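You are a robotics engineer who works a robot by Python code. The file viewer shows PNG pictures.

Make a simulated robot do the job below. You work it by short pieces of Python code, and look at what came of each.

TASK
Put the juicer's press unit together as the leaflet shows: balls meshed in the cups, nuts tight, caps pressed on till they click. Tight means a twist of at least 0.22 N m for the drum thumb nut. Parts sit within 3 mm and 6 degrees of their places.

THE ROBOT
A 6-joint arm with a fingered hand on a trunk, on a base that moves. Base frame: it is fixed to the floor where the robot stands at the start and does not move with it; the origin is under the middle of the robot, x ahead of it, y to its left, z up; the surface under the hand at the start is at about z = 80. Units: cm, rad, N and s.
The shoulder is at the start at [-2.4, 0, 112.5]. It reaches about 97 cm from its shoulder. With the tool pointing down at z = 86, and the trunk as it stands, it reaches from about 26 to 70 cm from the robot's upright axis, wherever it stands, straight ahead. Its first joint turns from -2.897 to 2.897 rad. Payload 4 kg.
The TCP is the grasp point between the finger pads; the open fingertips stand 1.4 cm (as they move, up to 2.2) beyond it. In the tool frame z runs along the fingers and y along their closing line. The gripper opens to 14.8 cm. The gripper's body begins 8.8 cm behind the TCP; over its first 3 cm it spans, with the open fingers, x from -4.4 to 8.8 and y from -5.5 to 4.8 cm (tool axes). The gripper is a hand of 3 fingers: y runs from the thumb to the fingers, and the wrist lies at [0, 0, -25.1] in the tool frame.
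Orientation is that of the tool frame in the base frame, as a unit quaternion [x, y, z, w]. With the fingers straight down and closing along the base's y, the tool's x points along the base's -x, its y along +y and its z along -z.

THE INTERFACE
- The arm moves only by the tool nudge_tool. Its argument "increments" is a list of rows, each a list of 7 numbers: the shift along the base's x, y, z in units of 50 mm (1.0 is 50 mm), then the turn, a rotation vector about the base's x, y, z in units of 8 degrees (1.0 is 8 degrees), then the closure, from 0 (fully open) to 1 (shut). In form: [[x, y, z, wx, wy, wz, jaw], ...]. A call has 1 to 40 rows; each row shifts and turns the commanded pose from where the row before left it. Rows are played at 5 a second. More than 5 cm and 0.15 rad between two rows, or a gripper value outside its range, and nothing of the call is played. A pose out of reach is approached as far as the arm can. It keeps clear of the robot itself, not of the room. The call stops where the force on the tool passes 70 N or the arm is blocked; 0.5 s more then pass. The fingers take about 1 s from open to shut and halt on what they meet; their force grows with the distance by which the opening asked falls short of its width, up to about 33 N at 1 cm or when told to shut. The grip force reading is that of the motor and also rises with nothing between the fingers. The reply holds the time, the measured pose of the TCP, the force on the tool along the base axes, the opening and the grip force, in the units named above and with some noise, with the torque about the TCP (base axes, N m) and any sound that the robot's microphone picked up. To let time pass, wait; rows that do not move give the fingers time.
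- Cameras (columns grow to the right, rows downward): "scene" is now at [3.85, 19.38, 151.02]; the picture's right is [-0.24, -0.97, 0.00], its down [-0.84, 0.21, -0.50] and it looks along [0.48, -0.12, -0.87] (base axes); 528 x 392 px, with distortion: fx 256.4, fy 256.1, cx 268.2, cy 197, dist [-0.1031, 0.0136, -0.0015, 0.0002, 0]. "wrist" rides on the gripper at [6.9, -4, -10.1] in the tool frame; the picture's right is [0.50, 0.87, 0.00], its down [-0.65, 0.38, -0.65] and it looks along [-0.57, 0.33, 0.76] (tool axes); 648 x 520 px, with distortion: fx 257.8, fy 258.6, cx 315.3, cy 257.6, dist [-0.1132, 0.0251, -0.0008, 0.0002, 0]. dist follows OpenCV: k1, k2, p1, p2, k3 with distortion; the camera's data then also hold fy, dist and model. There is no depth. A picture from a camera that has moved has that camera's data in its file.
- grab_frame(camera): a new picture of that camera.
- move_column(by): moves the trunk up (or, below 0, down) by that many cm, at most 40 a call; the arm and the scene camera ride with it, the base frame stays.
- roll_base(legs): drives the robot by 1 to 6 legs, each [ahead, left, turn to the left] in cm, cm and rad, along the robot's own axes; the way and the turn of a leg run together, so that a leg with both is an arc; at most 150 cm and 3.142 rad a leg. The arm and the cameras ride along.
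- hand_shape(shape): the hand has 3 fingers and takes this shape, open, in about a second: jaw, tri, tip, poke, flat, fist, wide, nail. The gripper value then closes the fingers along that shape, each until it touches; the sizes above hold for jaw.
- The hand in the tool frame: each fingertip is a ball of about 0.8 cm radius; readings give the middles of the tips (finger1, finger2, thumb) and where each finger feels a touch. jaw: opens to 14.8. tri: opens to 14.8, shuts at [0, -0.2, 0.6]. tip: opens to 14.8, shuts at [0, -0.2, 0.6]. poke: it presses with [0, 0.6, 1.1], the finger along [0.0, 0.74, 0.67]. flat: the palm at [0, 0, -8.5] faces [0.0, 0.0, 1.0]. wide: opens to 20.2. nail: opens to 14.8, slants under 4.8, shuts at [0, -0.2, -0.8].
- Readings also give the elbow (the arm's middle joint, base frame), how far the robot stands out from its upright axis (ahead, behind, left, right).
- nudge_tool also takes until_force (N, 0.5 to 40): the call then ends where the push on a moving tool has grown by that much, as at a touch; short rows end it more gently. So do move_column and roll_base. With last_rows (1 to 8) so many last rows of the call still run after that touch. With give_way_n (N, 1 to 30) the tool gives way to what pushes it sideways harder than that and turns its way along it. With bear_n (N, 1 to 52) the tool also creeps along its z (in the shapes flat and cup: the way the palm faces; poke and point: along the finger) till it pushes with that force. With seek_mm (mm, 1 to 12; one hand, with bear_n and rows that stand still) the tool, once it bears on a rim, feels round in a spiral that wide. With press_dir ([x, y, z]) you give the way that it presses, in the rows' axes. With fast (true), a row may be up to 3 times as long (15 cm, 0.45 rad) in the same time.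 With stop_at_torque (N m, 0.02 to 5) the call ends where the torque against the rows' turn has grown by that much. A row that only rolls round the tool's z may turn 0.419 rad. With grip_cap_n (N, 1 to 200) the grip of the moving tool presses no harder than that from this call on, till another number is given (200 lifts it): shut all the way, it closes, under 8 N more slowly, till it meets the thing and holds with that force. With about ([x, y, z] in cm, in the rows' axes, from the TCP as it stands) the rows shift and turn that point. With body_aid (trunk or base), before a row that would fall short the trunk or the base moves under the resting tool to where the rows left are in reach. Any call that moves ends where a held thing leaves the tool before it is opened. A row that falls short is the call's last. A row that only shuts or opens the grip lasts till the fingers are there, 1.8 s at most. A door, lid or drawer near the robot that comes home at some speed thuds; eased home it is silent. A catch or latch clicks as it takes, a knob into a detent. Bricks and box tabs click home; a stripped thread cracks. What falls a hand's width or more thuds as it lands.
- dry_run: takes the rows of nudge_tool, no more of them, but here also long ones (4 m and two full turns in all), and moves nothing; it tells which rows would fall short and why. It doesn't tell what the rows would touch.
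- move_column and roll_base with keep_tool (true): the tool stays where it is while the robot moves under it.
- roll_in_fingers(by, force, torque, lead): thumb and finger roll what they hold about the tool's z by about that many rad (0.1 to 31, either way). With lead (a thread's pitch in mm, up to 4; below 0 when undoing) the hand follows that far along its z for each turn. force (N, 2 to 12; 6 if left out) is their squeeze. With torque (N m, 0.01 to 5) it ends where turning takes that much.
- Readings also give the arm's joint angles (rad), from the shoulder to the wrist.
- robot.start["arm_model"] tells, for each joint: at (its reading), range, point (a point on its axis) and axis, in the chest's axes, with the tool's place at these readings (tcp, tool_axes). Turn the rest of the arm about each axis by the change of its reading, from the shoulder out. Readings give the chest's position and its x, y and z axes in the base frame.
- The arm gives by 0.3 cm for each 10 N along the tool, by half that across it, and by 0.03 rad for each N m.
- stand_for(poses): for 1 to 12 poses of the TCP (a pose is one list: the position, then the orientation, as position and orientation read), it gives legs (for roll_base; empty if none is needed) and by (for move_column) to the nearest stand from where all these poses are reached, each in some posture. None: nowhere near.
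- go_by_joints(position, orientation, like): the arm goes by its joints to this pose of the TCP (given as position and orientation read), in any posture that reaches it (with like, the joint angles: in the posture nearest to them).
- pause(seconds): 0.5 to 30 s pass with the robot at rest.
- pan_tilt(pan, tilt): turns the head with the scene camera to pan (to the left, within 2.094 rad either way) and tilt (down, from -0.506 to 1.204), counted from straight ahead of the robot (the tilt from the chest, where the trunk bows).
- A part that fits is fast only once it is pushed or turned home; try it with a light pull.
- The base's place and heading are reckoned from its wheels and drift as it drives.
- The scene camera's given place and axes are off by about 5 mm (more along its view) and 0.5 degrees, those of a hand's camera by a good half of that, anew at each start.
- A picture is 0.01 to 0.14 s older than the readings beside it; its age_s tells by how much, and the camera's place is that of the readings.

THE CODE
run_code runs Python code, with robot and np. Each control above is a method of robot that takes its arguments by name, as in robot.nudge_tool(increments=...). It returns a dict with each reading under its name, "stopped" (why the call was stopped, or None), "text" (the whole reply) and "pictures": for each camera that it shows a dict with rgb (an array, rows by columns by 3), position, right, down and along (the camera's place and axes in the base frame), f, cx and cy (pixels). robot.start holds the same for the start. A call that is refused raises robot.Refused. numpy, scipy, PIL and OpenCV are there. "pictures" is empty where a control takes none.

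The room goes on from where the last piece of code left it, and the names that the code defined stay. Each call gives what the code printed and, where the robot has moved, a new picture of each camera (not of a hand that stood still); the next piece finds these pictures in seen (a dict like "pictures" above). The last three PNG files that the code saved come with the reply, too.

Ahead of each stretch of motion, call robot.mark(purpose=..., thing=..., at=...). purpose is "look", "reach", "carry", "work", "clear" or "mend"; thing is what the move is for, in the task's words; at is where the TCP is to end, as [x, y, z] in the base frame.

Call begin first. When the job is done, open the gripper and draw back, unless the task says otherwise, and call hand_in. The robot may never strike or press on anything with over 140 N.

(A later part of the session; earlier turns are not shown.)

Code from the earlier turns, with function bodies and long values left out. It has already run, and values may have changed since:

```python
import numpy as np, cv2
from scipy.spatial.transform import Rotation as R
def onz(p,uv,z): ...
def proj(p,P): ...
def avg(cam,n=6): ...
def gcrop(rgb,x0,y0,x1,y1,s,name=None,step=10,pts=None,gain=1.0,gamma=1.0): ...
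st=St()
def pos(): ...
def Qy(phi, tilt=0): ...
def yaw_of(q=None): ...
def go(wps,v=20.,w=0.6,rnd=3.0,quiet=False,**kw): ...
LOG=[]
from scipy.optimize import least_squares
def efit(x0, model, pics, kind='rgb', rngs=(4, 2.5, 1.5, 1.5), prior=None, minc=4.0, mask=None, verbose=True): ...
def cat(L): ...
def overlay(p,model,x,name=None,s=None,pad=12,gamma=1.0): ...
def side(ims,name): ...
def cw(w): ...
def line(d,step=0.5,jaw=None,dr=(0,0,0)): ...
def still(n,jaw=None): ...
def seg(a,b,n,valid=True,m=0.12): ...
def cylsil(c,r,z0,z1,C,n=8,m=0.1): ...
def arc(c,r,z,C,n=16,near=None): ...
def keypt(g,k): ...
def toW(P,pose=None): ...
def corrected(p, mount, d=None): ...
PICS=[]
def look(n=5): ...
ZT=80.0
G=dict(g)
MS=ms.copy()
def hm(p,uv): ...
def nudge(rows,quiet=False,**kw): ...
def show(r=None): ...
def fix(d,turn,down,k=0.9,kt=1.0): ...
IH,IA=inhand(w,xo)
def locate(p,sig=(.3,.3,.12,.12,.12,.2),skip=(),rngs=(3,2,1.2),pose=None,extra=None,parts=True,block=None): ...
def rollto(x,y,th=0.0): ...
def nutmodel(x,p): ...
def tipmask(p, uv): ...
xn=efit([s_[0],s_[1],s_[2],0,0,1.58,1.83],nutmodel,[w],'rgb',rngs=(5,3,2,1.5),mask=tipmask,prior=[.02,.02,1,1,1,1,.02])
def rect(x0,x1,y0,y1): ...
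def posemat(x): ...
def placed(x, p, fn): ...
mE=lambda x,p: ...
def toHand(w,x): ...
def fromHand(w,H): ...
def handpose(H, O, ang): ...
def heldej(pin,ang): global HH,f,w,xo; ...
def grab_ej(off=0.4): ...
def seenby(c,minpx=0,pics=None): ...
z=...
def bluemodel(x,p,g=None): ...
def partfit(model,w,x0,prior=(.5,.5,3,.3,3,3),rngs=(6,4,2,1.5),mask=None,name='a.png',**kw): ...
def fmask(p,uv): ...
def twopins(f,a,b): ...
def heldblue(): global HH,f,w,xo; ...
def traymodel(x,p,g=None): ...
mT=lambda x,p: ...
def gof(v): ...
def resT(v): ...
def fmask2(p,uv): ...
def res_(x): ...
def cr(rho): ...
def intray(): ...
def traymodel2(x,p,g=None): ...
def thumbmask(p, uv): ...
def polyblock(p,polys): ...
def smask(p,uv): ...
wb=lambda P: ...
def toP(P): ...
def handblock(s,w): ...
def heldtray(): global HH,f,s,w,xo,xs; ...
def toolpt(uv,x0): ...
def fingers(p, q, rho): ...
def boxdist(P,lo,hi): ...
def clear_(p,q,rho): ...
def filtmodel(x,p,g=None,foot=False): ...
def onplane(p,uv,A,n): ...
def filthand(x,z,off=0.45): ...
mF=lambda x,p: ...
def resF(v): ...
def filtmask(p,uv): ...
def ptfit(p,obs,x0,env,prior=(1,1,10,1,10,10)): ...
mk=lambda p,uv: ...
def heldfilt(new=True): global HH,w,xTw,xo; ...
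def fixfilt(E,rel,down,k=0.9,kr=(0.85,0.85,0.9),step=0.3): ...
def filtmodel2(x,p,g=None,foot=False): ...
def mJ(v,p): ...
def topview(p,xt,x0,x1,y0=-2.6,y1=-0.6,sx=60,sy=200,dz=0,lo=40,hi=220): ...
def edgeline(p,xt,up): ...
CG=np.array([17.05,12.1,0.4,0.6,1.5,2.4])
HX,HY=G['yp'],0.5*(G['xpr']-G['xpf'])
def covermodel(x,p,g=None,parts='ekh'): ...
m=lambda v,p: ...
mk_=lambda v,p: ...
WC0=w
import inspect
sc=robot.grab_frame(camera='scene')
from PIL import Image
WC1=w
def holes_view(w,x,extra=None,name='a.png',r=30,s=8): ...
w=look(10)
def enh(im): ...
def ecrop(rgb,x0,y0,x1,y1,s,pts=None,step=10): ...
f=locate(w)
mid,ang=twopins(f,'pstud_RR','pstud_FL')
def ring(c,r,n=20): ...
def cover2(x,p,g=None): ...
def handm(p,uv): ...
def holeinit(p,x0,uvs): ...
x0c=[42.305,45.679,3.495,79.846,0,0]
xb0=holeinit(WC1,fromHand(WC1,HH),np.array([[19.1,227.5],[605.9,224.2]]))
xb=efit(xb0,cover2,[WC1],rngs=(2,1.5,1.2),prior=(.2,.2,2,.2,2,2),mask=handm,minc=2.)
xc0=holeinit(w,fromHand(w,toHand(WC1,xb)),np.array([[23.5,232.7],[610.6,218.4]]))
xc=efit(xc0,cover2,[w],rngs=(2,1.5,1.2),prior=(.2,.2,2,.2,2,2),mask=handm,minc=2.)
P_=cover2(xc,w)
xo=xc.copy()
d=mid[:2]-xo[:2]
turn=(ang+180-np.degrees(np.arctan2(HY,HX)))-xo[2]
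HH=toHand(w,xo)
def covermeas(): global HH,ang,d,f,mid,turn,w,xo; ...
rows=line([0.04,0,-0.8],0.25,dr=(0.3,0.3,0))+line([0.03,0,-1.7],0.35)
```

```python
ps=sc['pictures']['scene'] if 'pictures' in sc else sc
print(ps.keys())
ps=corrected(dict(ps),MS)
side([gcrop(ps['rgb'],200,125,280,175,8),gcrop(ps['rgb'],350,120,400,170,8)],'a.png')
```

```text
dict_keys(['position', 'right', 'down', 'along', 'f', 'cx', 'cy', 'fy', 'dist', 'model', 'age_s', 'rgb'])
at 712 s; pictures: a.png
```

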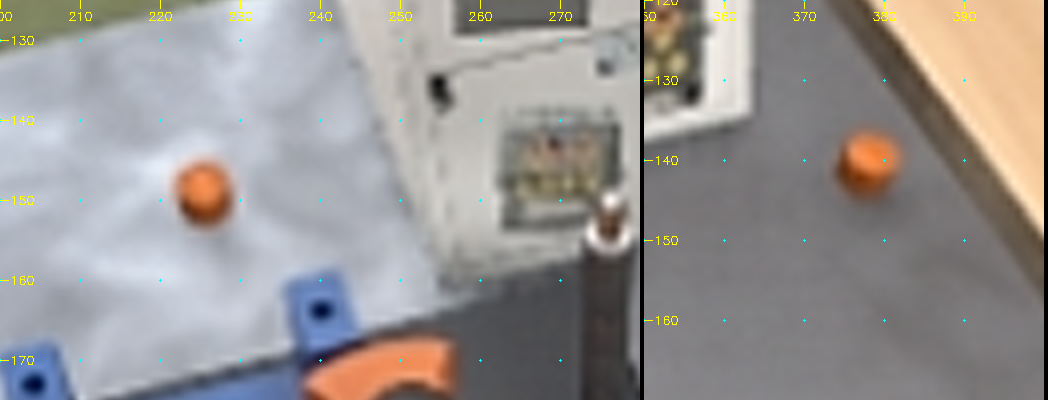

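```python
print(onz(ps,np.array([[240,163.6],[204,173.]]),86))
print('check stud RR', proj(ps,np.array([toW(keypt(G,'pstud_RR')),toW(keypt(G,'post_RR'))])))
CAP=[]
for uv in ([225.4,149.2],[377.9,140.6]):
    c=onz(ps,np.array(uv),80.85)
    x=efit([c[0],c[1],79.95,0,0,1.05,1.8],nutmodel,[ps],'rgb',rngs=(2,1.5,1.2),prior=[1,1,.001,.001,.001,.3,.3]); CAP.append(x)
    print(c, np.hypot(c[0]-8.87,c[1]+10.9))
print('leaflet bottom corners',onz(ps,np.array([[254.5,161.],[363.3,135.]]),80.0))
print('wood table edge (if z=85/80/90)',[onz(ps,np.array([[375,120],[400,151.]]),z) for z in (80,85,90)])
gcrop(ps['rgb'],300,20,528,280,4,'a.png',step=20)
print(st.r['joints'] if 'joints' in st.r else st.r.keys())
```

```text
[[62.56  5.09 86.  ]
 [61.77 16.62 86.  ]]
check stud RR [[276.37 150.1 ]
 [276.23 153.99]]
fit [74.275, 8.686, 79.95, -0.0, -0.0, 1.214, 1.368] n 65 med|r| 0.09 inl 0.92
[74.1   8.7  80.85] 68.1105057500756
fit [64.921, -46.196, 79.95, -0.0, -0.0, 1.135, 1.582] n 65 med|r| 0.12 inl 0.97
[ 64.89 -46.19  80.85] 66.21286097259375
leaflet bottom corners [[ 67.07  -0.27  80.  ]
 [ 69.38 -42.59  80.  ]]
wood table edge (if z=85/80/90) [array([[ 75.75, -50.78,  80.  ],
       [ 59.05, -52.75,  80.  ]]), array([[ 71.28, -46.62,  85.  ],
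       [ 55.77, -48.45,  85.  ]]), array([[ 66.82, -42.45,  90.  ],
       [ 52.48, -44.14,  90.  ]])]
dict_keys(['stopped', 'text', 'time_s', 'position', 'orientation', 'contact_force', 'wrist_torque', 'grip_width', 'grip_force', 'shape', 'fingertips', 'touch', 'joint angles', 'elbow', "joints allow a turn about the tool's z of", 'trunk travel left (down, up)', 'robot x, y, heading', 'stands out', 'chest position', 'chest axes', 'head pan, tilt', 'stops so far', 'stopped in row 9', 'pictures'])
at 712 s; pictures: a.png
```

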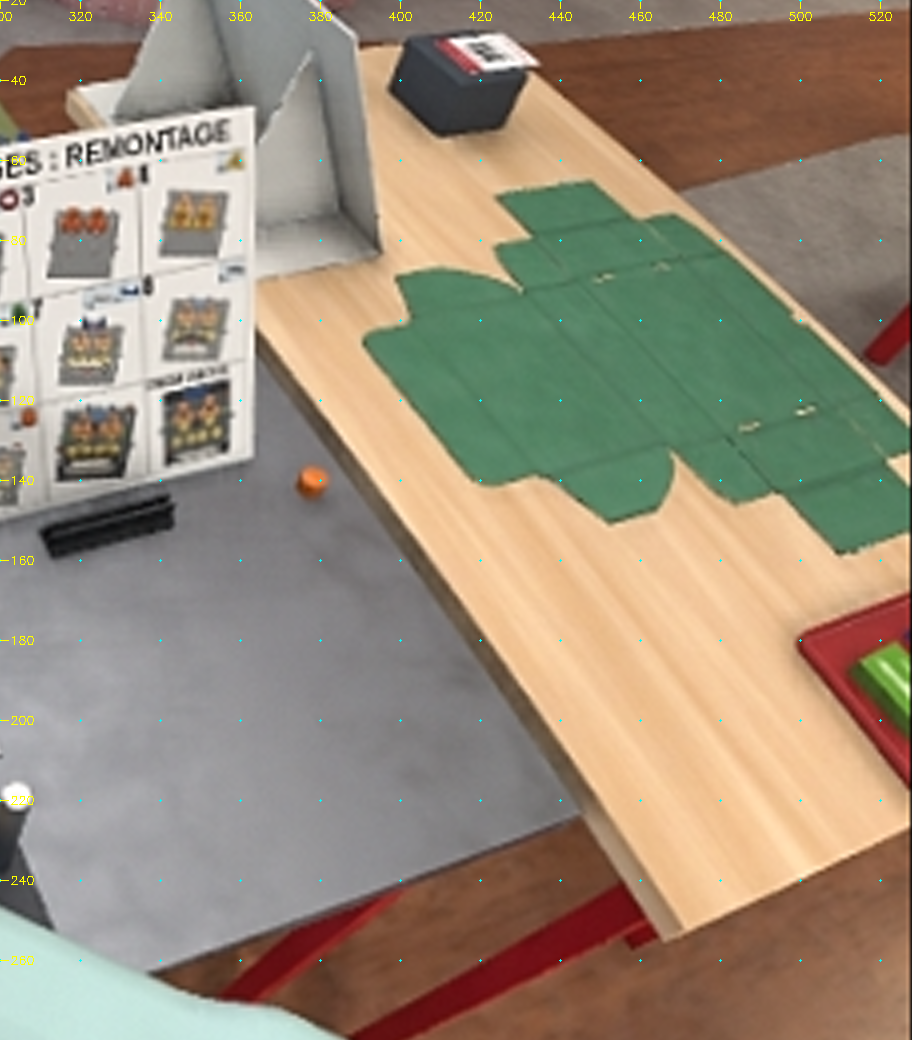

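```python
print(st.r['joint angles'], st.r['elbow'], st.r['trunk travel left (down, up)'], st.r['chest position'], st.r['stands out'], st.r['robot x, y, heading'])
def longrows(wps,p0=None,q0=None):
    p=st.pc if p0 is None else np.array(p0,float); q=st.qc if q0 is None else q0; rows=[]
    for P,Q in wps:
        P=np.array(P,float); Q=q if Q is None else Q
        rows.append([float(a) for a in list((P-p)/5)+list((Q*q.inv()).as_rotvec()/np.radians(8))+[0.6]]); p,q=P,Q
    return rows
for ph in (30,-30):
    print(ph,robot.dry_run(increments=longrows([([45.5,9.7,101.5],None),([66,9,101.5],Qy(ph)),([74.2,8.7,95],None),([74.2,8.7,85],None),([74.2,8.7,81.5],None)]))['text'][:700])
print(robot.dry_run(increments=longrows([([45.5,9.7,101.5],None),([57,-15,101.5],Qy(-30)),([64.9,-46.2,95],Qy(-30)),([64.9,-46.2,85],None),([64.9,-46.2,81.5],None)]))['text'][:700])
```

```text
[-0.501, 0.302, 0.0, 1.99, -0.077, 0.756, -1.134] [24.08, -3.75, 145.17] [-27.5, 4.2] [3.52, -10.74, 112.94] [43.1, 27.8, 34.7, 26.0] [8.87, -10.92, -0.007]
30 every row is in reach
fingertips at the last pose, as now bent (base frame): [[72.2, 9.7, 80.8], [75.7, 9.6, 80.8], [74.1, 6.7, 80.7]]
-30 every row is in reach
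fingertips at the last pose, as now bent (base frame): [[74.1, 10.8, 80.8], [75.8, 7.7, 80.8], [72.5, 7.6, 80.7]]
every row is in reach
fingertips at the last pose, as now bent (base frame): [[64.8, -44.1, 80.8], [66.5, -47.2, 80.8], [63.2, -47.3, 80.7]]
at 712 s; pictures: scene, wrist
```

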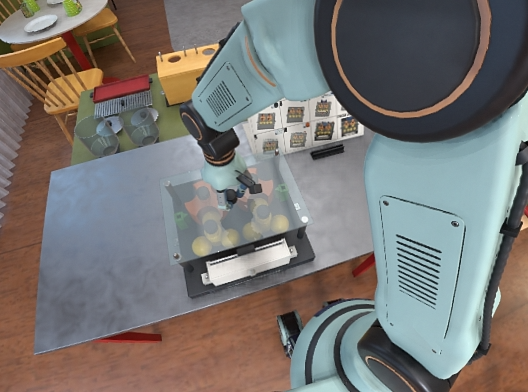

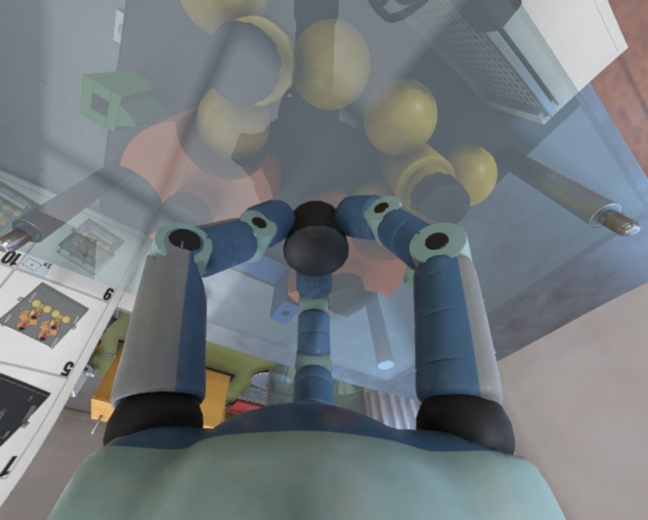

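```python
robot.mark(purpose='clear',thing='clear cover',at=[45.5,9.8,100.5])
nudge(line([0,0,-0.1],0.1)+still(2,cw(4.8)),quiet=True); show()
robot.mark(purpose='reach',thing='first orange cap',at=[74.2,8.7,81.6])
go([(st.pc+[0,0,3.8],None),([50,9.7,101.2],Qy(30)),([68,9,101],Qy(-18)),([74.2,8.7,94],Qy(-25)),([74.2,8.7,84.3],None,cw(4.6))],v=20,w=0.8,rnd=2.5)
w=look(8); WK1=w
z=79.95+0.5*(w['tcp'][2]-st.pc[2])
xn=efit([74.2,8.7,z,0,0,1.15,1.55],nutmodel,[w],'rgb',rngs=(10,6,3,2,1.5),mask=hm,prior=[1,1,.001,.001,.001,1,1]); overlay(w,nutmodel,xn,'a.png',gamma=0.8); print('cap-tcp',xn[:3]-w['tcp'])
```

```text
t 713.7 p [45.63, 9.79, 96.98] phi 36.7 zax [-1.37 -0.08] F [0.6, -0.3, -0.1] T [-0.02, -0.04, -0.04] w 5.13 gf 0.1
   | mean force: [-0.18, -0.09, -0.11]
   | stops so far: 1
Traceback (most recent call last):
  File "code221", line 4, in <module>
    go([(st.pc+[0,0,3.8],None),([50,9.7,101.2],Qy(30)),([68,9,101],Qy(-18)),([74.2,8.7,94],Qy(-25)),([74.2,8.7,84.3],None,cw(4.6))],v=20,w=0.8,rnd=2.5)
    ~~^^^^^^^^^^^^^^^^^^^^^^^^^^^^^^^^^^^^^^^^^^^^^^^^^^^^^^^^^^^^^^^^^^^^^^^^^^^^^^^^^^^^^^^^^^^^^^^^^^^^^^^^^^^^^^^^^^^^^^^^^^^^^^^^^^^^^^^^^^^^^^^^^
  File "code7", line 63, in go
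    return nudge(rows,quiet,**kw)
  File "code50", line 10, in nudge
    r=robot.nudge_tool(increments=rows,**kw); st.r=r
Refused: row 5 steps farther than a row can; nothing moved
at 714 s; pictures: scene, wrist
```

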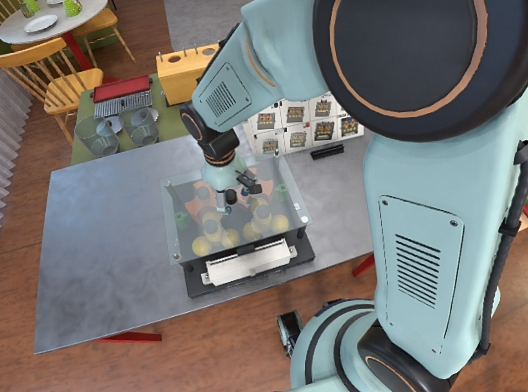

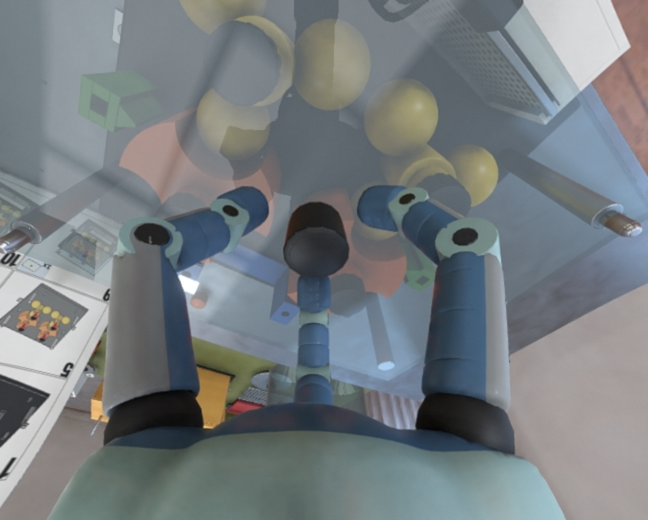

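```python
go([(st.pc+[0,0,3.8],None),([50,9.7,101.2],Qy(30)),([68,9,101],Qy(-14)),([74.2,8.7,94],Qy(-25)),([74.2,8.7,84.3],None,cw(4.6))],v=20,w=0.68,rnd=2.5)
w=look(8); WK1=w
z=79.95+0.5*(w['tcp'][2]-st.pc[2])
xn=efit([74.2,8.7,z,0,0,1.15,1.55],nutmodel,[w],'rgb',rngs=(10,6,3,2,1.5),mask=hm,prior=[1,1,.001,.001,.001,1,1]); overlay(w,nutmodel,xn,'a.png',gamma=0.8); print('cap-tcp',xn[:3]-w['tcp'])
```

```text
t 717.2 p [73.87, 8.49, 84.09] phi -25.1 zax [0.11 0.2 ] F [0.6, 0.5, -0.1] T [-0.02, 0.01, 0.03] w 4.96 gf 0.1
   | stops so far: 1
   err [-0.33 -0.21 -0.21]
fit [74.13, 8.562, 79.845, 0.0, 0.0, 1.171, 1.499] n 63 med|r| 0.07 inl 0.95
cap-tcp [ 0.26  0.07 -4.25]
at 717 s; pictures: scene, wrist, a.png
```

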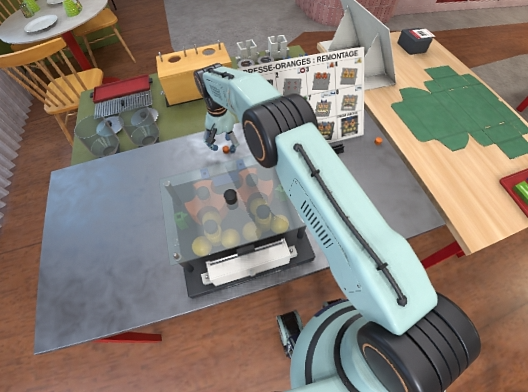

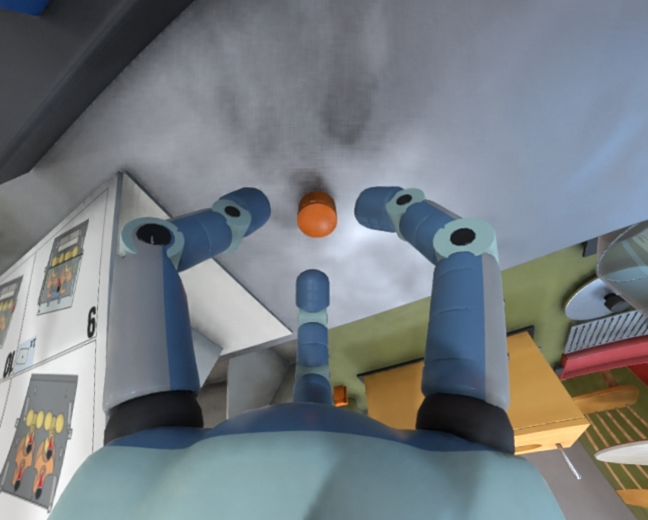

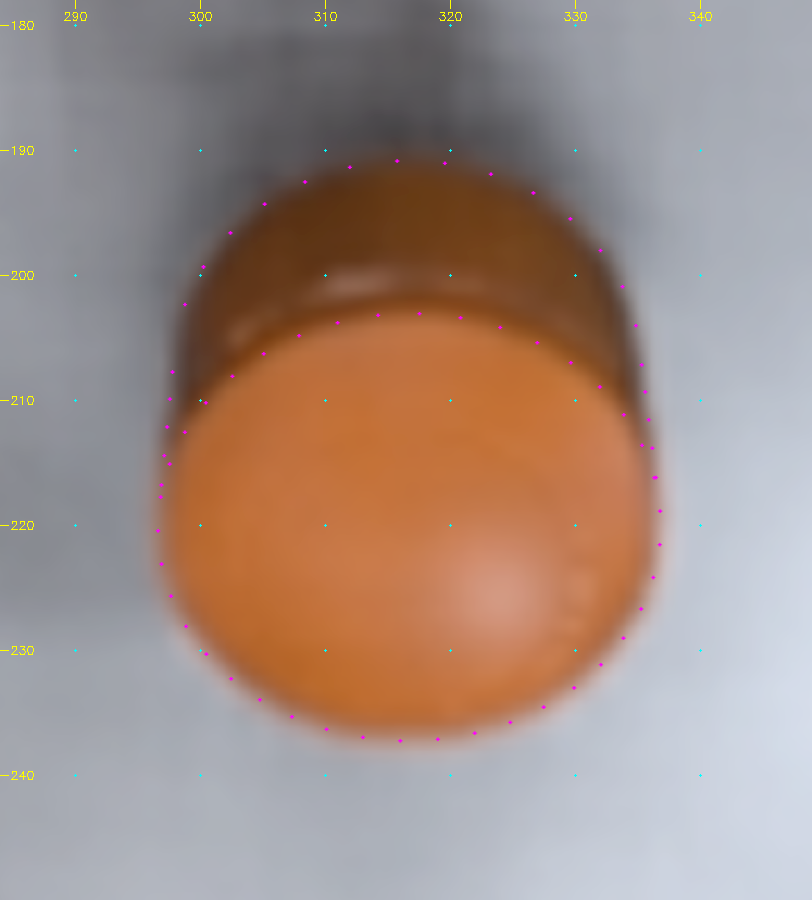

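```python
CR,CH=1.171,1.5
def capfit(w,c0,prior=(1,1,.001,1.0,1.0),rngs=(5,3,2,1.5),name='a.png'):
    m=lambda x,p: nutmodel(np.r_[x,CR,CH],p)
    x=efit(np.r_[c0,0,0],m,[w],'rgb',rngs=rngs,mask=tipmask,prior=prior,minc=3); overlay(w,m,x,name,gamma=0.8); return x[:5]
def grab_cap(xn,w):
    global IH,w2
    d=xn[:3]-w['tcp']
    go([(st.pc+[d[0]*0.9,d[1]*0.9,-0.9],None),(st.pc+[d[0]*0.9,d[1]*0.9,d[2]+1.55],None,cw(3.6))],v=7,rnd=0.4)
    nudge(still(3,1.0),grip_cap_n=16)
    hz=0.5*(pos()[2]-79.9)+0.5*1.55
    w2=look(5); x=capfit(w2,w2['tcp']-[0,0,hz]); IH=w2['q'].inv().apply(x[:3]-w2['tcp']); print('in hand',IH,st.r['fingertips'])
grab_cap(xn,w)
```

```text
t 718.4 p [74.29, 8.57, 81.53] phi -25.1 zax [0.11 0.2 ] F [0.2, 0.0, 1.4] T [-0.01, 0.01, -0.01] w 3.86 gf 0.1
   | touch: [-, -, [0.05, -2.99, 1.49]]
   | stops so far: 1
   err [-0.14 -0.19 -0.07]
t 719.5 p [74.3, 8.58, 81.52] phi -25.1 zax [0.11 0.2 ] F [-0.4, 0.6, 0.4] T [-0.04, -0.04, 0.01] w 1.85 gf 16.1
   | mean force: [-0.19, -0.19, 1.5]
   | touch: [[0.91, 0.58, 0.61], [-1.14, 0.52, 0.53], [-0.08, -1.13, 0.51]]
   | stops so far: 1
   err [-0.13 -0.18 -0.08]
fit [74.192, 8.526, 79.935, -0.034, 0.211] n 26 med|r| 0.08 inl 0.92
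in hand [ 0.01 -0.13  1.58] [[1.54, 0.92, 0.62], [-1.4, 0.89, 0.62], [0.01, -1.79, 0.57]]
at 719 s; pictures: scene, wrist, a.png
```

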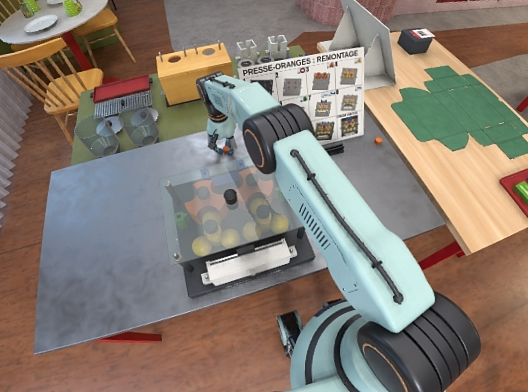

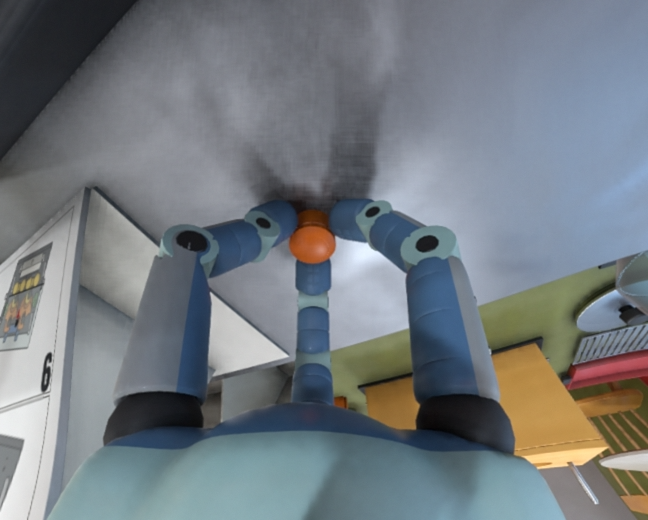

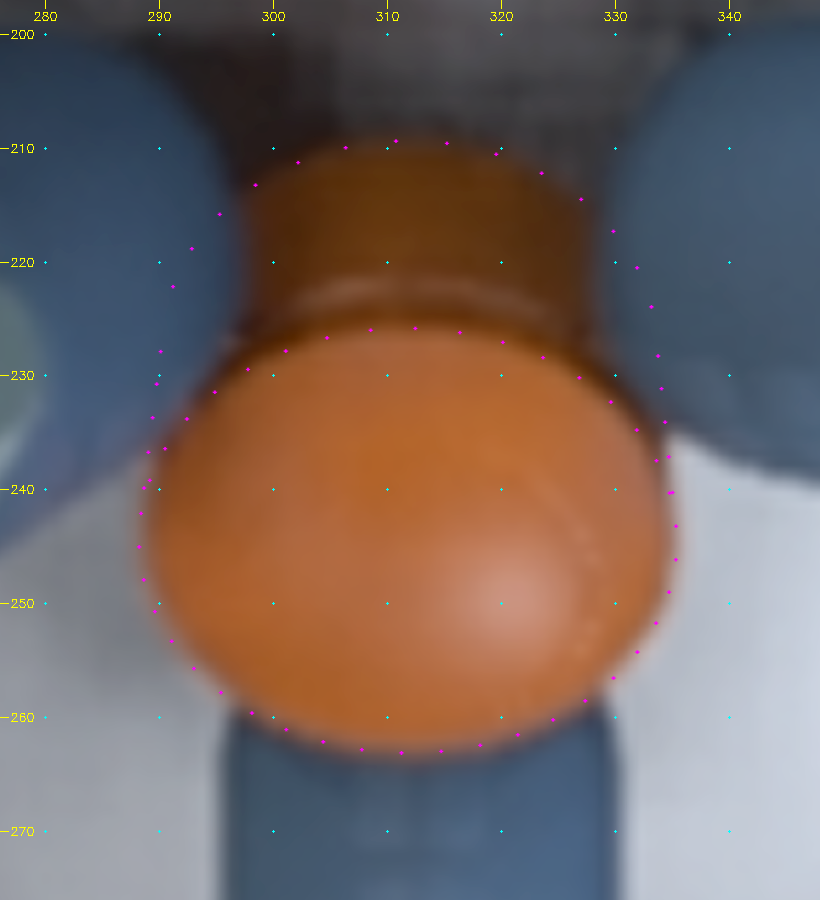

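```python
S1=toW(keypt(G,'pstud_RR')); tgt=S1[:2]-st.qc.apply(IH)[:2]+[0.1,0.15]
robot.mark(purpose='carry',thing='first orange cap',at=[float(tgt[0]),float(tgt[1]),96.5])
go([(st.pc+[-0.3,0,10],None),([68,6.5,100.6],None),([tgt[0]+1,tgt[1]+1,100.8],None),([tgt[0],tgt[1],99.9],None)],v=18,rnd=2.5)
w=look(8); WK2=w
xk=capfit(w,w['tcp']+w['q'].apply(IH),prior=(.3,.3,.05,1.5,1.5),name='b.png')
f=locate(w); Sx=f(keypt(G,'pstud_RR')); print(Sx, 'd',Sx-xk[:3])
E=np.vstack([ring(f(keypt(G,'post_RR')),0.88,30),ring(Sx,0.49,16)])
gcrop(w['rgb'],270,140,360,270,7,'a.png',pts=proj(w,E))
gcrop(w['rgb'],0,0,648,400,1.6,'c.png',step=40,pts=proj(w,locate.P[locate.v]))
```

```text
t 721.9 p [65.73, 3.49, 100.37] phi -25.2 zax [0.46 0.15] F [0.2, -0.1, 0.2] T [0.0, -0.01, 0.01] w 0.23 gf 0.0
   | heard: thud
   | stops so far: 1
   | stopped in row 10: the held thing left the tool; the commanded pose is now the measured one
   err [ 0.31 -0.3  -0.28]
fit [65.732, 3.627, 98.785, -0.054, 0.006] n 3 med|r| 0.04 inl 1.00
rigid [ 0.03 -0.    0.05 -0.02 -0.14 -0.38] sd [0.02 0.03 0.04 0.1  0.08 0.06] n 122 med 0.28 inl 0.87
[56.95 -4.98 96.03] d [-8.78 -8.61 -2.75]
at 723 s; pictures: scene, wrist, b.png, a.png, c.png
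```

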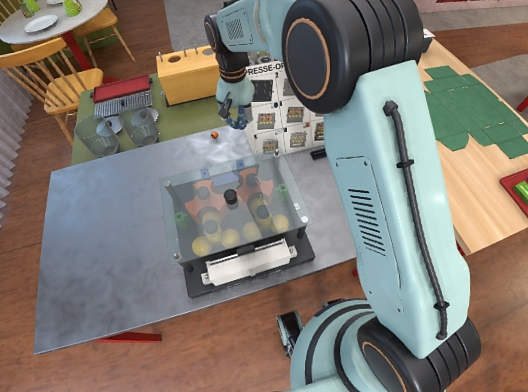

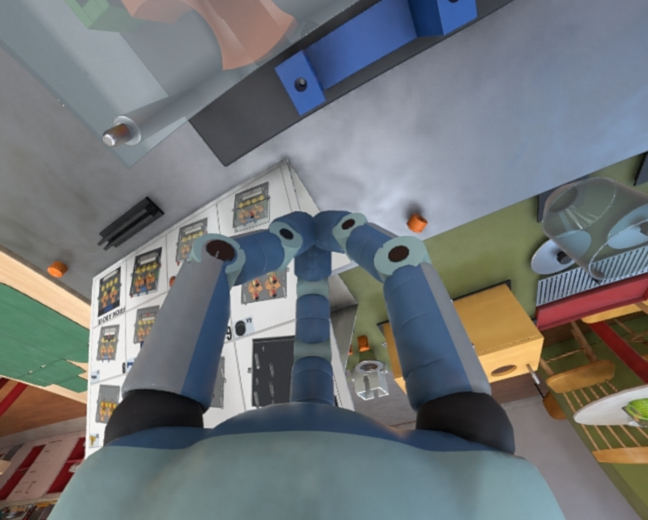

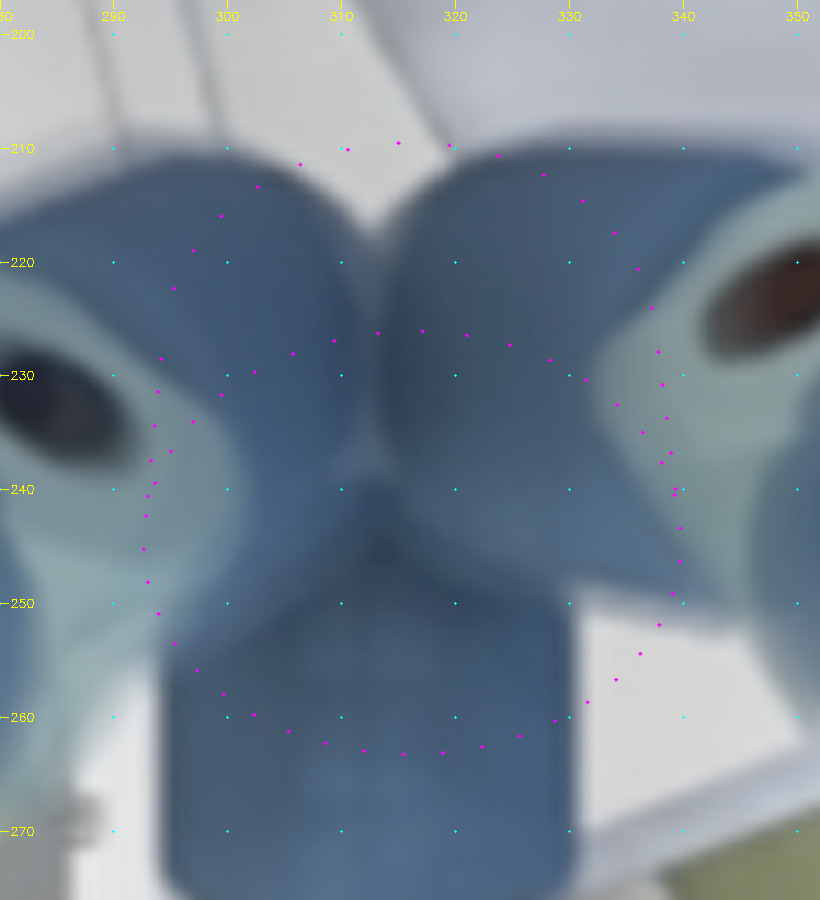

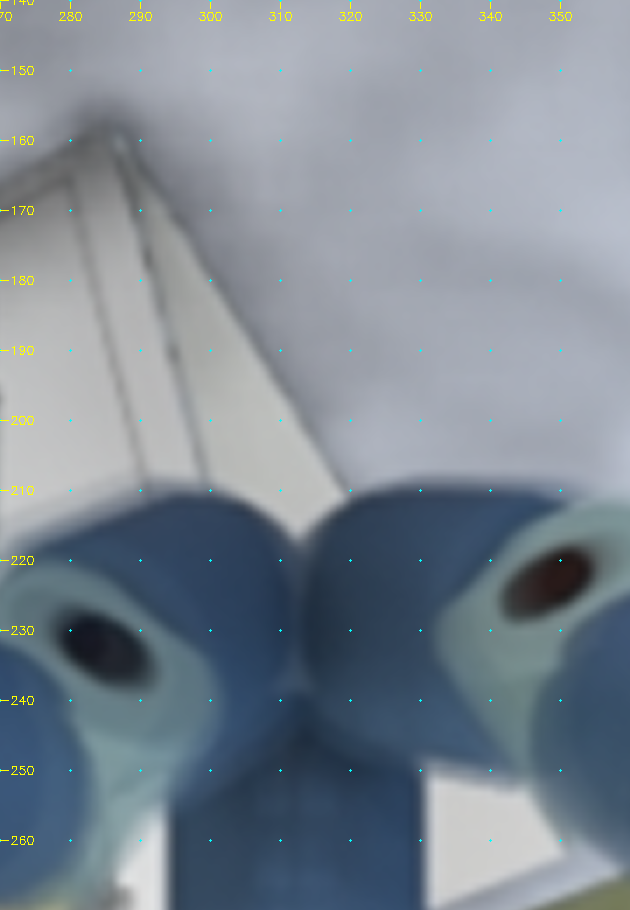

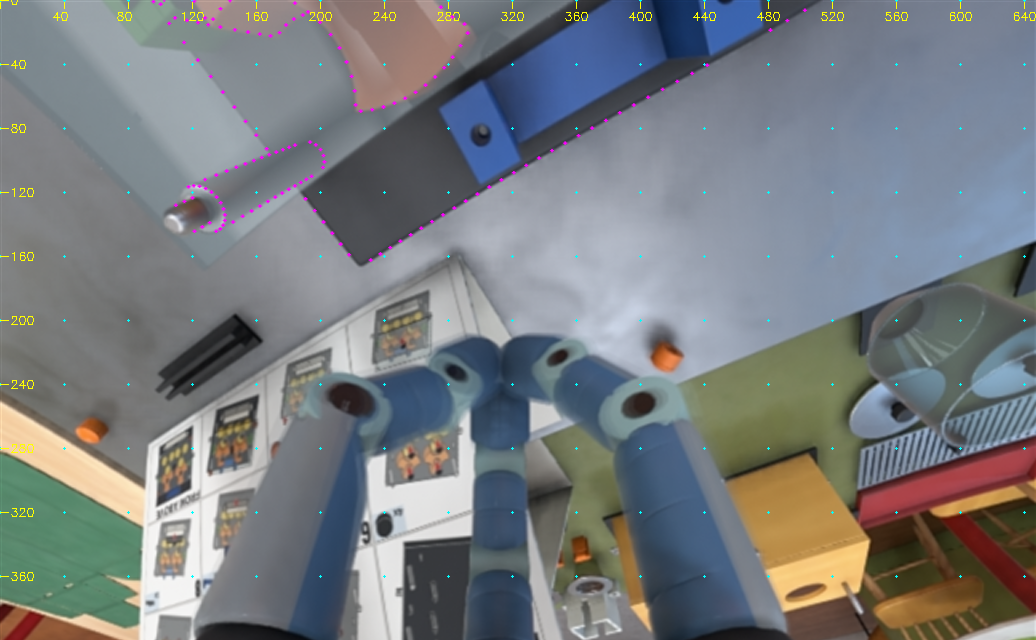

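```python
w=look(12); WK3=w
ps=corrected(avg('scene',12),MS); PS3=ps
side([gcrop(w['rgb'],395,195,440,250,12,gamma=0.8),gcrop(ps['rgb'],200,122,230,150,20,gamma=0.8)],'a.png')
print(onz(w,np.array([416.5,222.]),81.1), onz(ps,np.array([214.3,135.7]),81.1))
print('rear edge',onz(w,np.array([[425,240],[640,153.]]),79.95))
print(LOG[-1]['r']['text'][:1500])
```

```text
[81.74 11.51 81.1 ] [81.32 11.68 81.1 ]
rear edge [[86.47 12.29 79.95]
 [84.36 41.05 79.95]]
time_s: 721.9
position: [65.73, 3.49, 100.37]
orientation: [0.463, 0.886, 0.003, 0.003]
contact_force: [0.2, -0.1, 0.2]
wrist_torque: [0.0, -0.01, 0.01]
grip_width: 0.23
grip_force: 0.0
shape: tip
fingertips: [[0.83, 0.5, 0.59], [-0.93, 0.54, 0.58], [-0.03, -0.89, 0.65]]
joint angles: [-0.248, 0.611, 0.0, 1.297, -0.035, 1.094, -0.351]
elbow: [33.65, -4.51, 137.51]
joints allow a turn about the tool's z of: [3.316, -2.618]
trunk travel left (down, up): [-27.5, 4.2]
robot x, y, heading: [8.88, -10.91, -0.007]
stands out: [62.0, 27.7, 34.7, 26.0]
chest position: [3.58, -10.7, 112.95]
chest axes: [[0.9912, -0.0036, -0.1327], [0.0036, 1.0, -0.0003], [0.1327, -0.0001, 0.9912]]
head pan, tilt: [-0.239, 1.051]
heard: thud
stops so far: 1
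stopped in row 10: the held thing left the tool; the commanded pose is now the measured one
at 723 s; pictures: a.png
```

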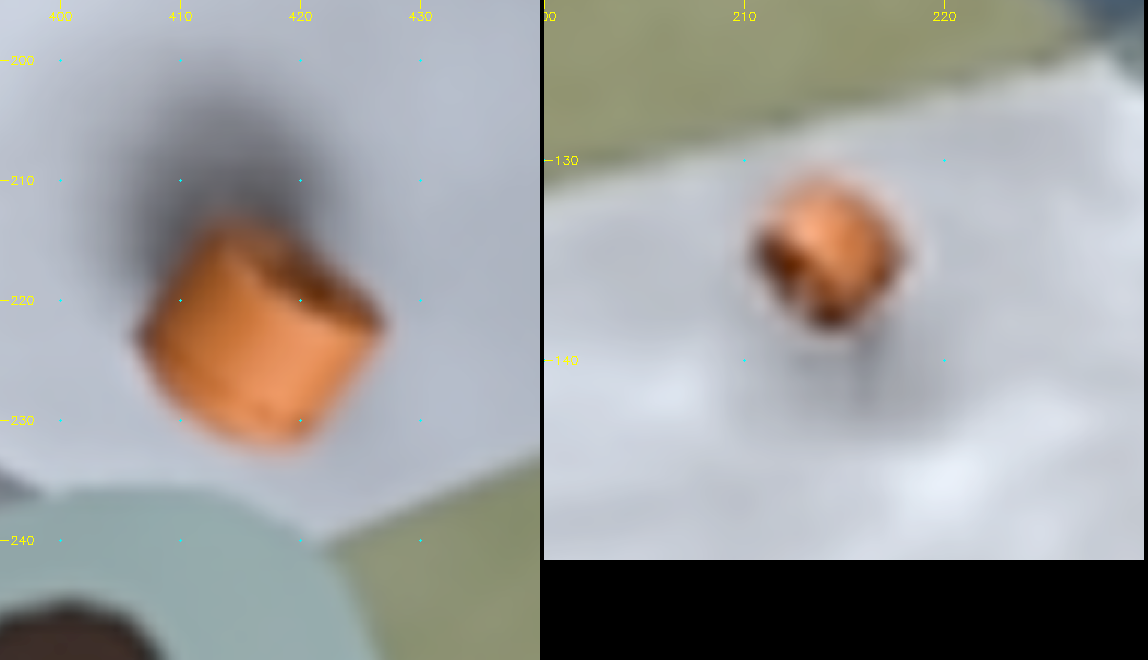

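```python
def lying(x,p):
    # x: centre x,y, azimuth of the open end (deg)
    a=np.radians(x[2]); u=np.array([np.cos(a),np.sin(a),0]); M=np.c_[np.cross([0,0,1.],-u),[0,0,1.],-u]
    O=np.array([x[0],x[1],ZT+CR])+u*CH/2
    C=(np.asarray(p['position'])-O)@M
    L=cylsil([0,0],CR,0,CH-0.25,C,5,0.1)
    if C[2]<0: L+=[arc([0,0],CR,0,C,32),arc([0,0],CR-0.05,CH-0.05,C,32,0.05)]
    elif C[2]>CH: L+=[arc([0,0],CR,0,C,32,0.05),arc([0,0],CR-0.05,CH-0.05,C,32)]
    else: L+=[arc([0,0],CR,0,C,32,0.05),arc([0,0],CR-0.05,CH-0.05,C,32,0.05)]
    P,T,v=cat(L); P=P@M.T+O; return P,T@M.T,v
ZT=79.95
xl=efit([81.7,11.5,125],lying,[w],'rgb',rngs=(4,3,2,1.5),prior=[1,1,30],minc=3); overlay(w,lying,xl,'a.png',gamma=0.8)
xs_=efit([81.4,11.6,xl[2]],lying,[ps],'rgb',rngs=(2,1.5),prior=[1,1,30],minc=3)
for ph in (-25,5,65):
    print(robot.dry_run(increments=longrows([([70,10,100],Qy(ph)),([81.6,11.6,81.8],None)]))['text'][:600])
r=robot.stand_for(poses=[[81.6,11.6,81.6]+list(Qy(-25).as_quat()),[81.6,11.6,88]+list(Qy(-25).as_quat())]); print({k:v for k,v in r.items() if k!='pictures'} if r else r)
print(robot.start['arm_model'])
```

```text
fit [81.873, 11.453, 138.331] n 52 med|r| 0.23 inl 0.75
fit [81.764, 11.646, 133.704] n 55 med|r| 0.17 inl 1.00
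would fall short: row 2 (row 2: the arm is stretched; short by 10.5 cm and 0.0 rad; no clear posture reaches the last pose from here; it does with the base 20.0 cm ahead and 0.0 to the left; it does with the tool turned by [0.297, -0.436, 0.0] rad about the base axes; with body_aid the robot looks for a place from which the rows are in reach)
fingertips at the last pose, as now bent (base frame): [[81.9, 11.9, 80.9], [82.4, 10.9, 80.9], [81.4, 10.9, 80.9]]
would fall short: row 2 (row 2: the arm is stretched; short by 10.6 cm and 0.0 rad; no clear posture reaches the last pose from here; it does with the base 20.0 cm ahead and 0.0 to the left; it does with the tool turned by [0.175, -0.489, 0.0] rad about the base axes; with body_aid the robot looks for a place from which the rows are in reach)
fingertips at the last pose, as now bent (base frame): [[81.6, 11.8, 80.9], [82.5, 11.3, 80.9], [81.6, 10.7, 80.9]]
would fall short: row 2 (row 2: the arm is stretched; short by 11.5 cm and 0.0 rad; no clear posture reaches the last pose from here; it does with the base 20.0 cm ahead and 0.0 to the left; with body_aid the robot looks for a place from which the rows are in reach)
fingertips at the last pose, as now bent (base frame): [[81.2, 11.3, 80.9], [82.2, 11.9, 80.9], [82.2, 10.8, 80.9]]
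{'stopped': None, 'text': 'legs: [[15.0, 15.0, 0.0]]\nby: -20.0', 'legs': [[15.0, 15.0, 0.0]], 'by': -20.0}
{'at': [0.62867, -0.14626, 0.0, 1.90573, 0.08168, 1.27531, -2.21919], 'range': [[-2.86234, 2.86234], [-1.46608, 2.05949], [0.0, 0.0], [0.03491, 2.56563], [-2.86234, 2.86234], [-2.00713, 2.00713], [-3.00197, 3.00197]], 'point': [[3.0, 0.0, -16.75], [3.0, 0.0, 0.0], [1.68, 0.96, 11.11], [1.63, 1.0, 37.59], [10.99, -5.81, 39.26], [29.66, -19.39, 34.85], [30.59, -19.39, 27.91]], 'axis': [[0.0, 0.0, -1.0], [0.5881, 0.8088, 0.0], [0.0, 0.0, 0.0], [0.5881, 0.8088, 0.0], [0.7945, -0.5777, -0.1875], [0.5985, 0.7971, 0.0802], [0.1327, 0.0, -0.9912]], 'slides': [False, False, False, False, False, False, False], 'tcp': [32.99, -19.39, 10.0], 'tool_axes': [[-0.9912, 0.0, -0.1327], [0.0, 1.0, 0.0], [0.1327, 0.0, -0.9912]]}
at 723 s; pictures: scene, wrist, a.png
```

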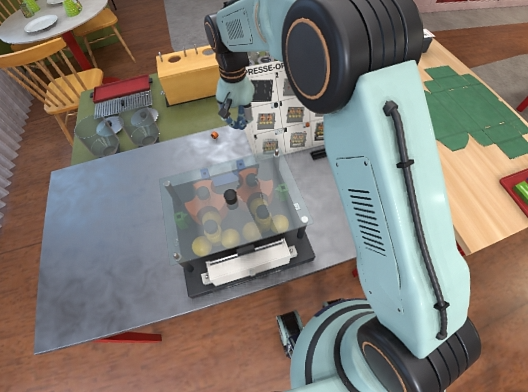

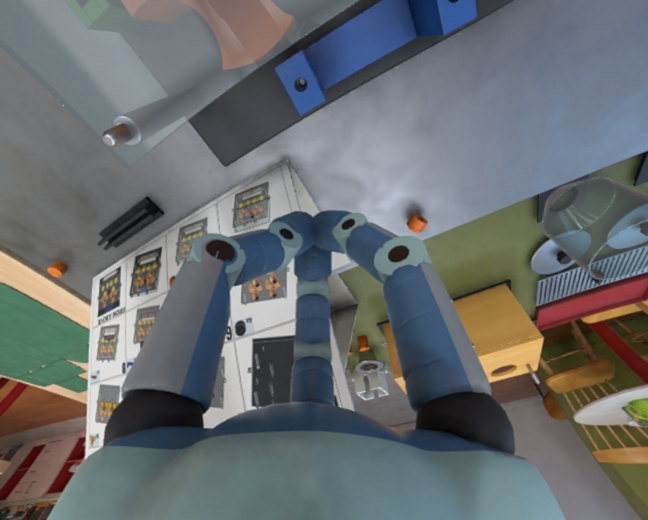

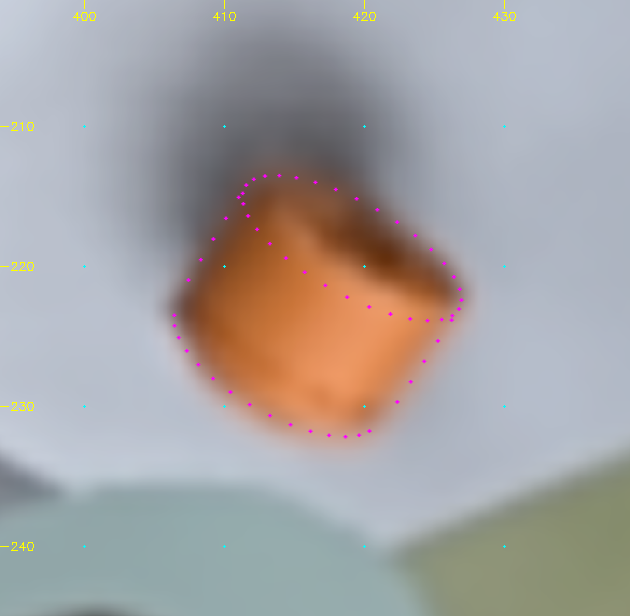

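```python
import linecache
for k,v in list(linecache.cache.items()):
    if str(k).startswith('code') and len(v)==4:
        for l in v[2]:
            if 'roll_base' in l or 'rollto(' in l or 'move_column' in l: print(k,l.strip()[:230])
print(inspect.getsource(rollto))
print('front edge',onz(ps,np.array([[35,352],[150,323],[330,268],[440,227.]]),79.95))
Image.fromarray(ps['rgb']).resize((1056,784),Image.LANCZOS).save('s.png')
print(len(PICS), [ (i,np.round(p['tcp']).tolist(),round(yaw_of(p['q']))) for i,p in enumerate(PICS) if abs(yaw_of(p['q']))>110][:60])
```

```text
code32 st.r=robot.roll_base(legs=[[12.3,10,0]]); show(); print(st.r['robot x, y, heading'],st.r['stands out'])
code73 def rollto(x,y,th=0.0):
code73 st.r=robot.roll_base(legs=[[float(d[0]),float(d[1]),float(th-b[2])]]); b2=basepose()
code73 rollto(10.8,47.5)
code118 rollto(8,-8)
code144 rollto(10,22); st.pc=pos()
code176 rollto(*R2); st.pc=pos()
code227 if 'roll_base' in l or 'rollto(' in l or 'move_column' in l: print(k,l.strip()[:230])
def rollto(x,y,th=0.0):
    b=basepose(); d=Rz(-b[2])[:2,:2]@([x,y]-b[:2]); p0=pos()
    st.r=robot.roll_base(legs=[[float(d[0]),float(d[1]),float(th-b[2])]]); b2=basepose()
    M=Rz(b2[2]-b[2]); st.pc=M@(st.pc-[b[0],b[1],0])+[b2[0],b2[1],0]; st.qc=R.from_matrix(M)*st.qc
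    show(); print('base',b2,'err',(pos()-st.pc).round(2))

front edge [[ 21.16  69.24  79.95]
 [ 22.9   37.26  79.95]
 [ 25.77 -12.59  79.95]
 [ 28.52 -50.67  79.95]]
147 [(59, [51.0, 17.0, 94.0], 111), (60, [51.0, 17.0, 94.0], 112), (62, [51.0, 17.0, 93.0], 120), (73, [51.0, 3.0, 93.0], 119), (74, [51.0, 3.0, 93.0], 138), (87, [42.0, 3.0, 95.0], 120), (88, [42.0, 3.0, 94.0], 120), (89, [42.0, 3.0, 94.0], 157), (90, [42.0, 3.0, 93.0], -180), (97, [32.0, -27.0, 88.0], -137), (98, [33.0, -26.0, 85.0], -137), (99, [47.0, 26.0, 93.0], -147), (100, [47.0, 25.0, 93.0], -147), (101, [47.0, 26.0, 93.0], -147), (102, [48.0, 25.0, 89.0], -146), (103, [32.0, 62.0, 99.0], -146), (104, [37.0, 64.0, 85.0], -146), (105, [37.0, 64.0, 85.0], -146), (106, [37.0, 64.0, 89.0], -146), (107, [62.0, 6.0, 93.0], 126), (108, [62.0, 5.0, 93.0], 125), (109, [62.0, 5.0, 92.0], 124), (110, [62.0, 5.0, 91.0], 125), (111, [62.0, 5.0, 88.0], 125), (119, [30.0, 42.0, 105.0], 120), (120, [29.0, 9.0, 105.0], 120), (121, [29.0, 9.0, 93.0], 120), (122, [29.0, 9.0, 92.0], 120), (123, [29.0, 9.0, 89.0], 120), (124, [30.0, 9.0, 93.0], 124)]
at 723 s; pictures: s.png
```

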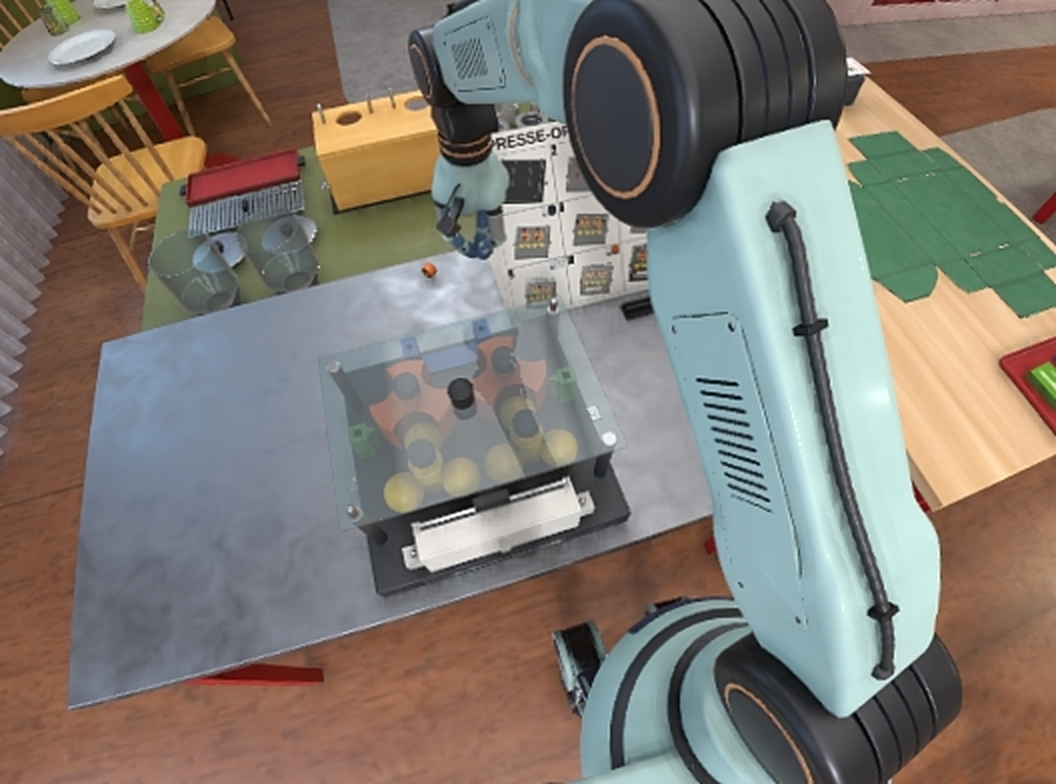

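```python
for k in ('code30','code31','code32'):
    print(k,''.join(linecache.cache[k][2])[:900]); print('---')
side([PICS[97]['rgb'],PICS[119]['rgb']],'a.png')
def Qt(phi,tilt,az):
    # hand leaning (wrist displaced) toward azimuth az by tilt deg
    ax=np.array([-np.sin(np.radians(az)),np.cos(np.radians(az)),0]); return R.from_rotvec(np.radians(tilt)*ax)*Qy(phi)
for t in (15,20,24,28):
    for az in (200,215):
        tx=robot.dry_run(increments=longrows([([74,10,95],Qt(-80,t,az)),([81.8,11.5,85],None),([81.8,11.5,81.9],None)]))['text']; print(t,az,tx[:110].replace('\n',' | '))
```

```text
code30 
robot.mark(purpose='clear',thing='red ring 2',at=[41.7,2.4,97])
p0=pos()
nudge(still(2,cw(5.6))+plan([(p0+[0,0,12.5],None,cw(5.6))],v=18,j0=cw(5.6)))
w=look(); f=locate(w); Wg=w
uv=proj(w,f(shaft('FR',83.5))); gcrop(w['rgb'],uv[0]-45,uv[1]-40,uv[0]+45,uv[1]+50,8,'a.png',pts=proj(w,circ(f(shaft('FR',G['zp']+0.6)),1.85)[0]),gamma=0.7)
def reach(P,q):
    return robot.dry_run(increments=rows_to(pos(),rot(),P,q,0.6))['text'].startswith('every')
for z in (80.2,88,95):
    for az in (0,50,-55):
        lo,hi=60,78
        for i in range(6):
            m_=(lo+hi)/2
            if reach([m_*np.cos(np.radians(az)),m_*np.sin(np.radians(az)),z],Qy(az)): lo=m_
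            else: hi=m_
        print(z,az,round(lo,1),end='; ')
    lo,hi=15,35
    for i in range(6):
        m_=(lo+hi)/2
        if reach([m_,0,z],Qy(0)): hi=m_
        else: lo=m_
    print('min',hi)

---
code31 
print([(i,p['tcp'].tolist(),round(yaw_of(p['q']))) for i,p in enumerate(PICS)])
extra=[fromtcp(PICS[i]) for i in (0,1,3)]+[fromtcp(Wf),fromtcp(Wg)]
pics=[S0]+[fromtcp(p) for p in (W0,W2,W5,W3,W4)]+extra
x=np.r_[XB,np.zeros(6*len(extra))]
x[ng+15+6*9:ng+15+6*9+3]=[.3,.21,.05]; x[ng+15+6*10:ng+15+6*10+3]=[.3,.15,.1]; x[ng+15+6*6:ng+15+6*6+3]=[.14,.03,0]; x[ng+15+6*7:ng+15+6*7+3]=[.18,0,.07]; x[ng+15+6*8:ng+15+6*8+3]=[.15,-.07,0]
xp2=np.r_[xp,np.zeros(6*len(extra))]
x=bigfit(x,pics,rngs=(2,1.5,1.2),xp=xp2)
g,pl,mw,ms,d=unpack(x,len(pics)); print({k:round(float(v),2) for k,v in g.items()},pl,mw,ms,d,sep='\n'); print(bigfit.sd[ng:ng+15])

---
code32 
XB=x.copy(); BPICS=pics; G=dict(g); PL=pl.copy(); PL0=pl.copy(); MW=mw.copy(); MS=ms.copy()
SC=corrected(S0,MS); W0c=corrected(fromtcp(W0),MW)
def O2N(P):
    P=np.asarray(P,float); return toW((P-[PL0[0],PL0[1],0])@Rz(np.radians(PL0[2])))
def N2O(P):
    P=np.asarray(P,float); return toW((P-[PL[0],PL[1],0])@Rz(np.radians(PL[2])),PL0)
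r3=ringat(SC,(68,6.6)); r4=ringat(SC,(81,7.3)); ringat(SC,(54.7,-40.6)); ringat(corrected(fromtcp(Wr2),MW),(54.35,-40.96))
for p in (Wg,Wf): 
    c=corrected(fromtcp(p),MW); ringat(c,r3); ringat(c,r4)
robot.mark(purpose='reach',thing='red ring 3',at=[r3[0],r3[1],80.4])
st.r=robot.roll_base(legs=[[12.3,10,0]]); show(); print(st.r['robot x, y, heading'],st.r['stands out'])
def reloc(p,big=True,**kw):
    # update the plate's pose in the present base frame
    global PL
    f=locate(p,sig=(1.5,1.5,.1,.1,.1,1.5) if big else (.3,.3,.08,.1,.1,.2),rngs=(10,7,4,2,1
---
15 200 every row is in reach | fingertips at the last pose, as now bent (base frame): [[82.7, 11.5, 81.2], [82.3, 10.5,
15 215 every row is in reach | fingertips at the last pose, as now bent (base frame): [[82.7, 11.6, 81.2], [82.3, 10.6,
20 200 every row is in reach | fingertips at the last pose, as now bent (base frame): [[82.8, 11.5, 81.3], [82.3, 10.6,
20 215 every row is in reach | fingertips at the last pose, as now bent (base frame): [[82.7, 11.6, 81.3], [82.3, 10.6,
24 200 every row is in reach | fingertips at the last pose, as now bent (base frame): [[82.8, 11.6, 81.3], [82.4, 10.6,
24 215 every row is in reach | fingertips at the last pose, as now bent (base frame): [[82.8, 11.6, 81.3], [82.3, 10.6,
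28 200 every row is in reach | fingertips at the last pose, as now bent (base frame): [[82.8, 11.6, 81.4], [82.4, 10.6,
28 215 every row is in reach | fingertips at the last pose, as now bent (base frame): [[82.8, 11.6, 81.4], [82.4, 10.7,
at 723 s; pictures: scene, wrist, a.png
```

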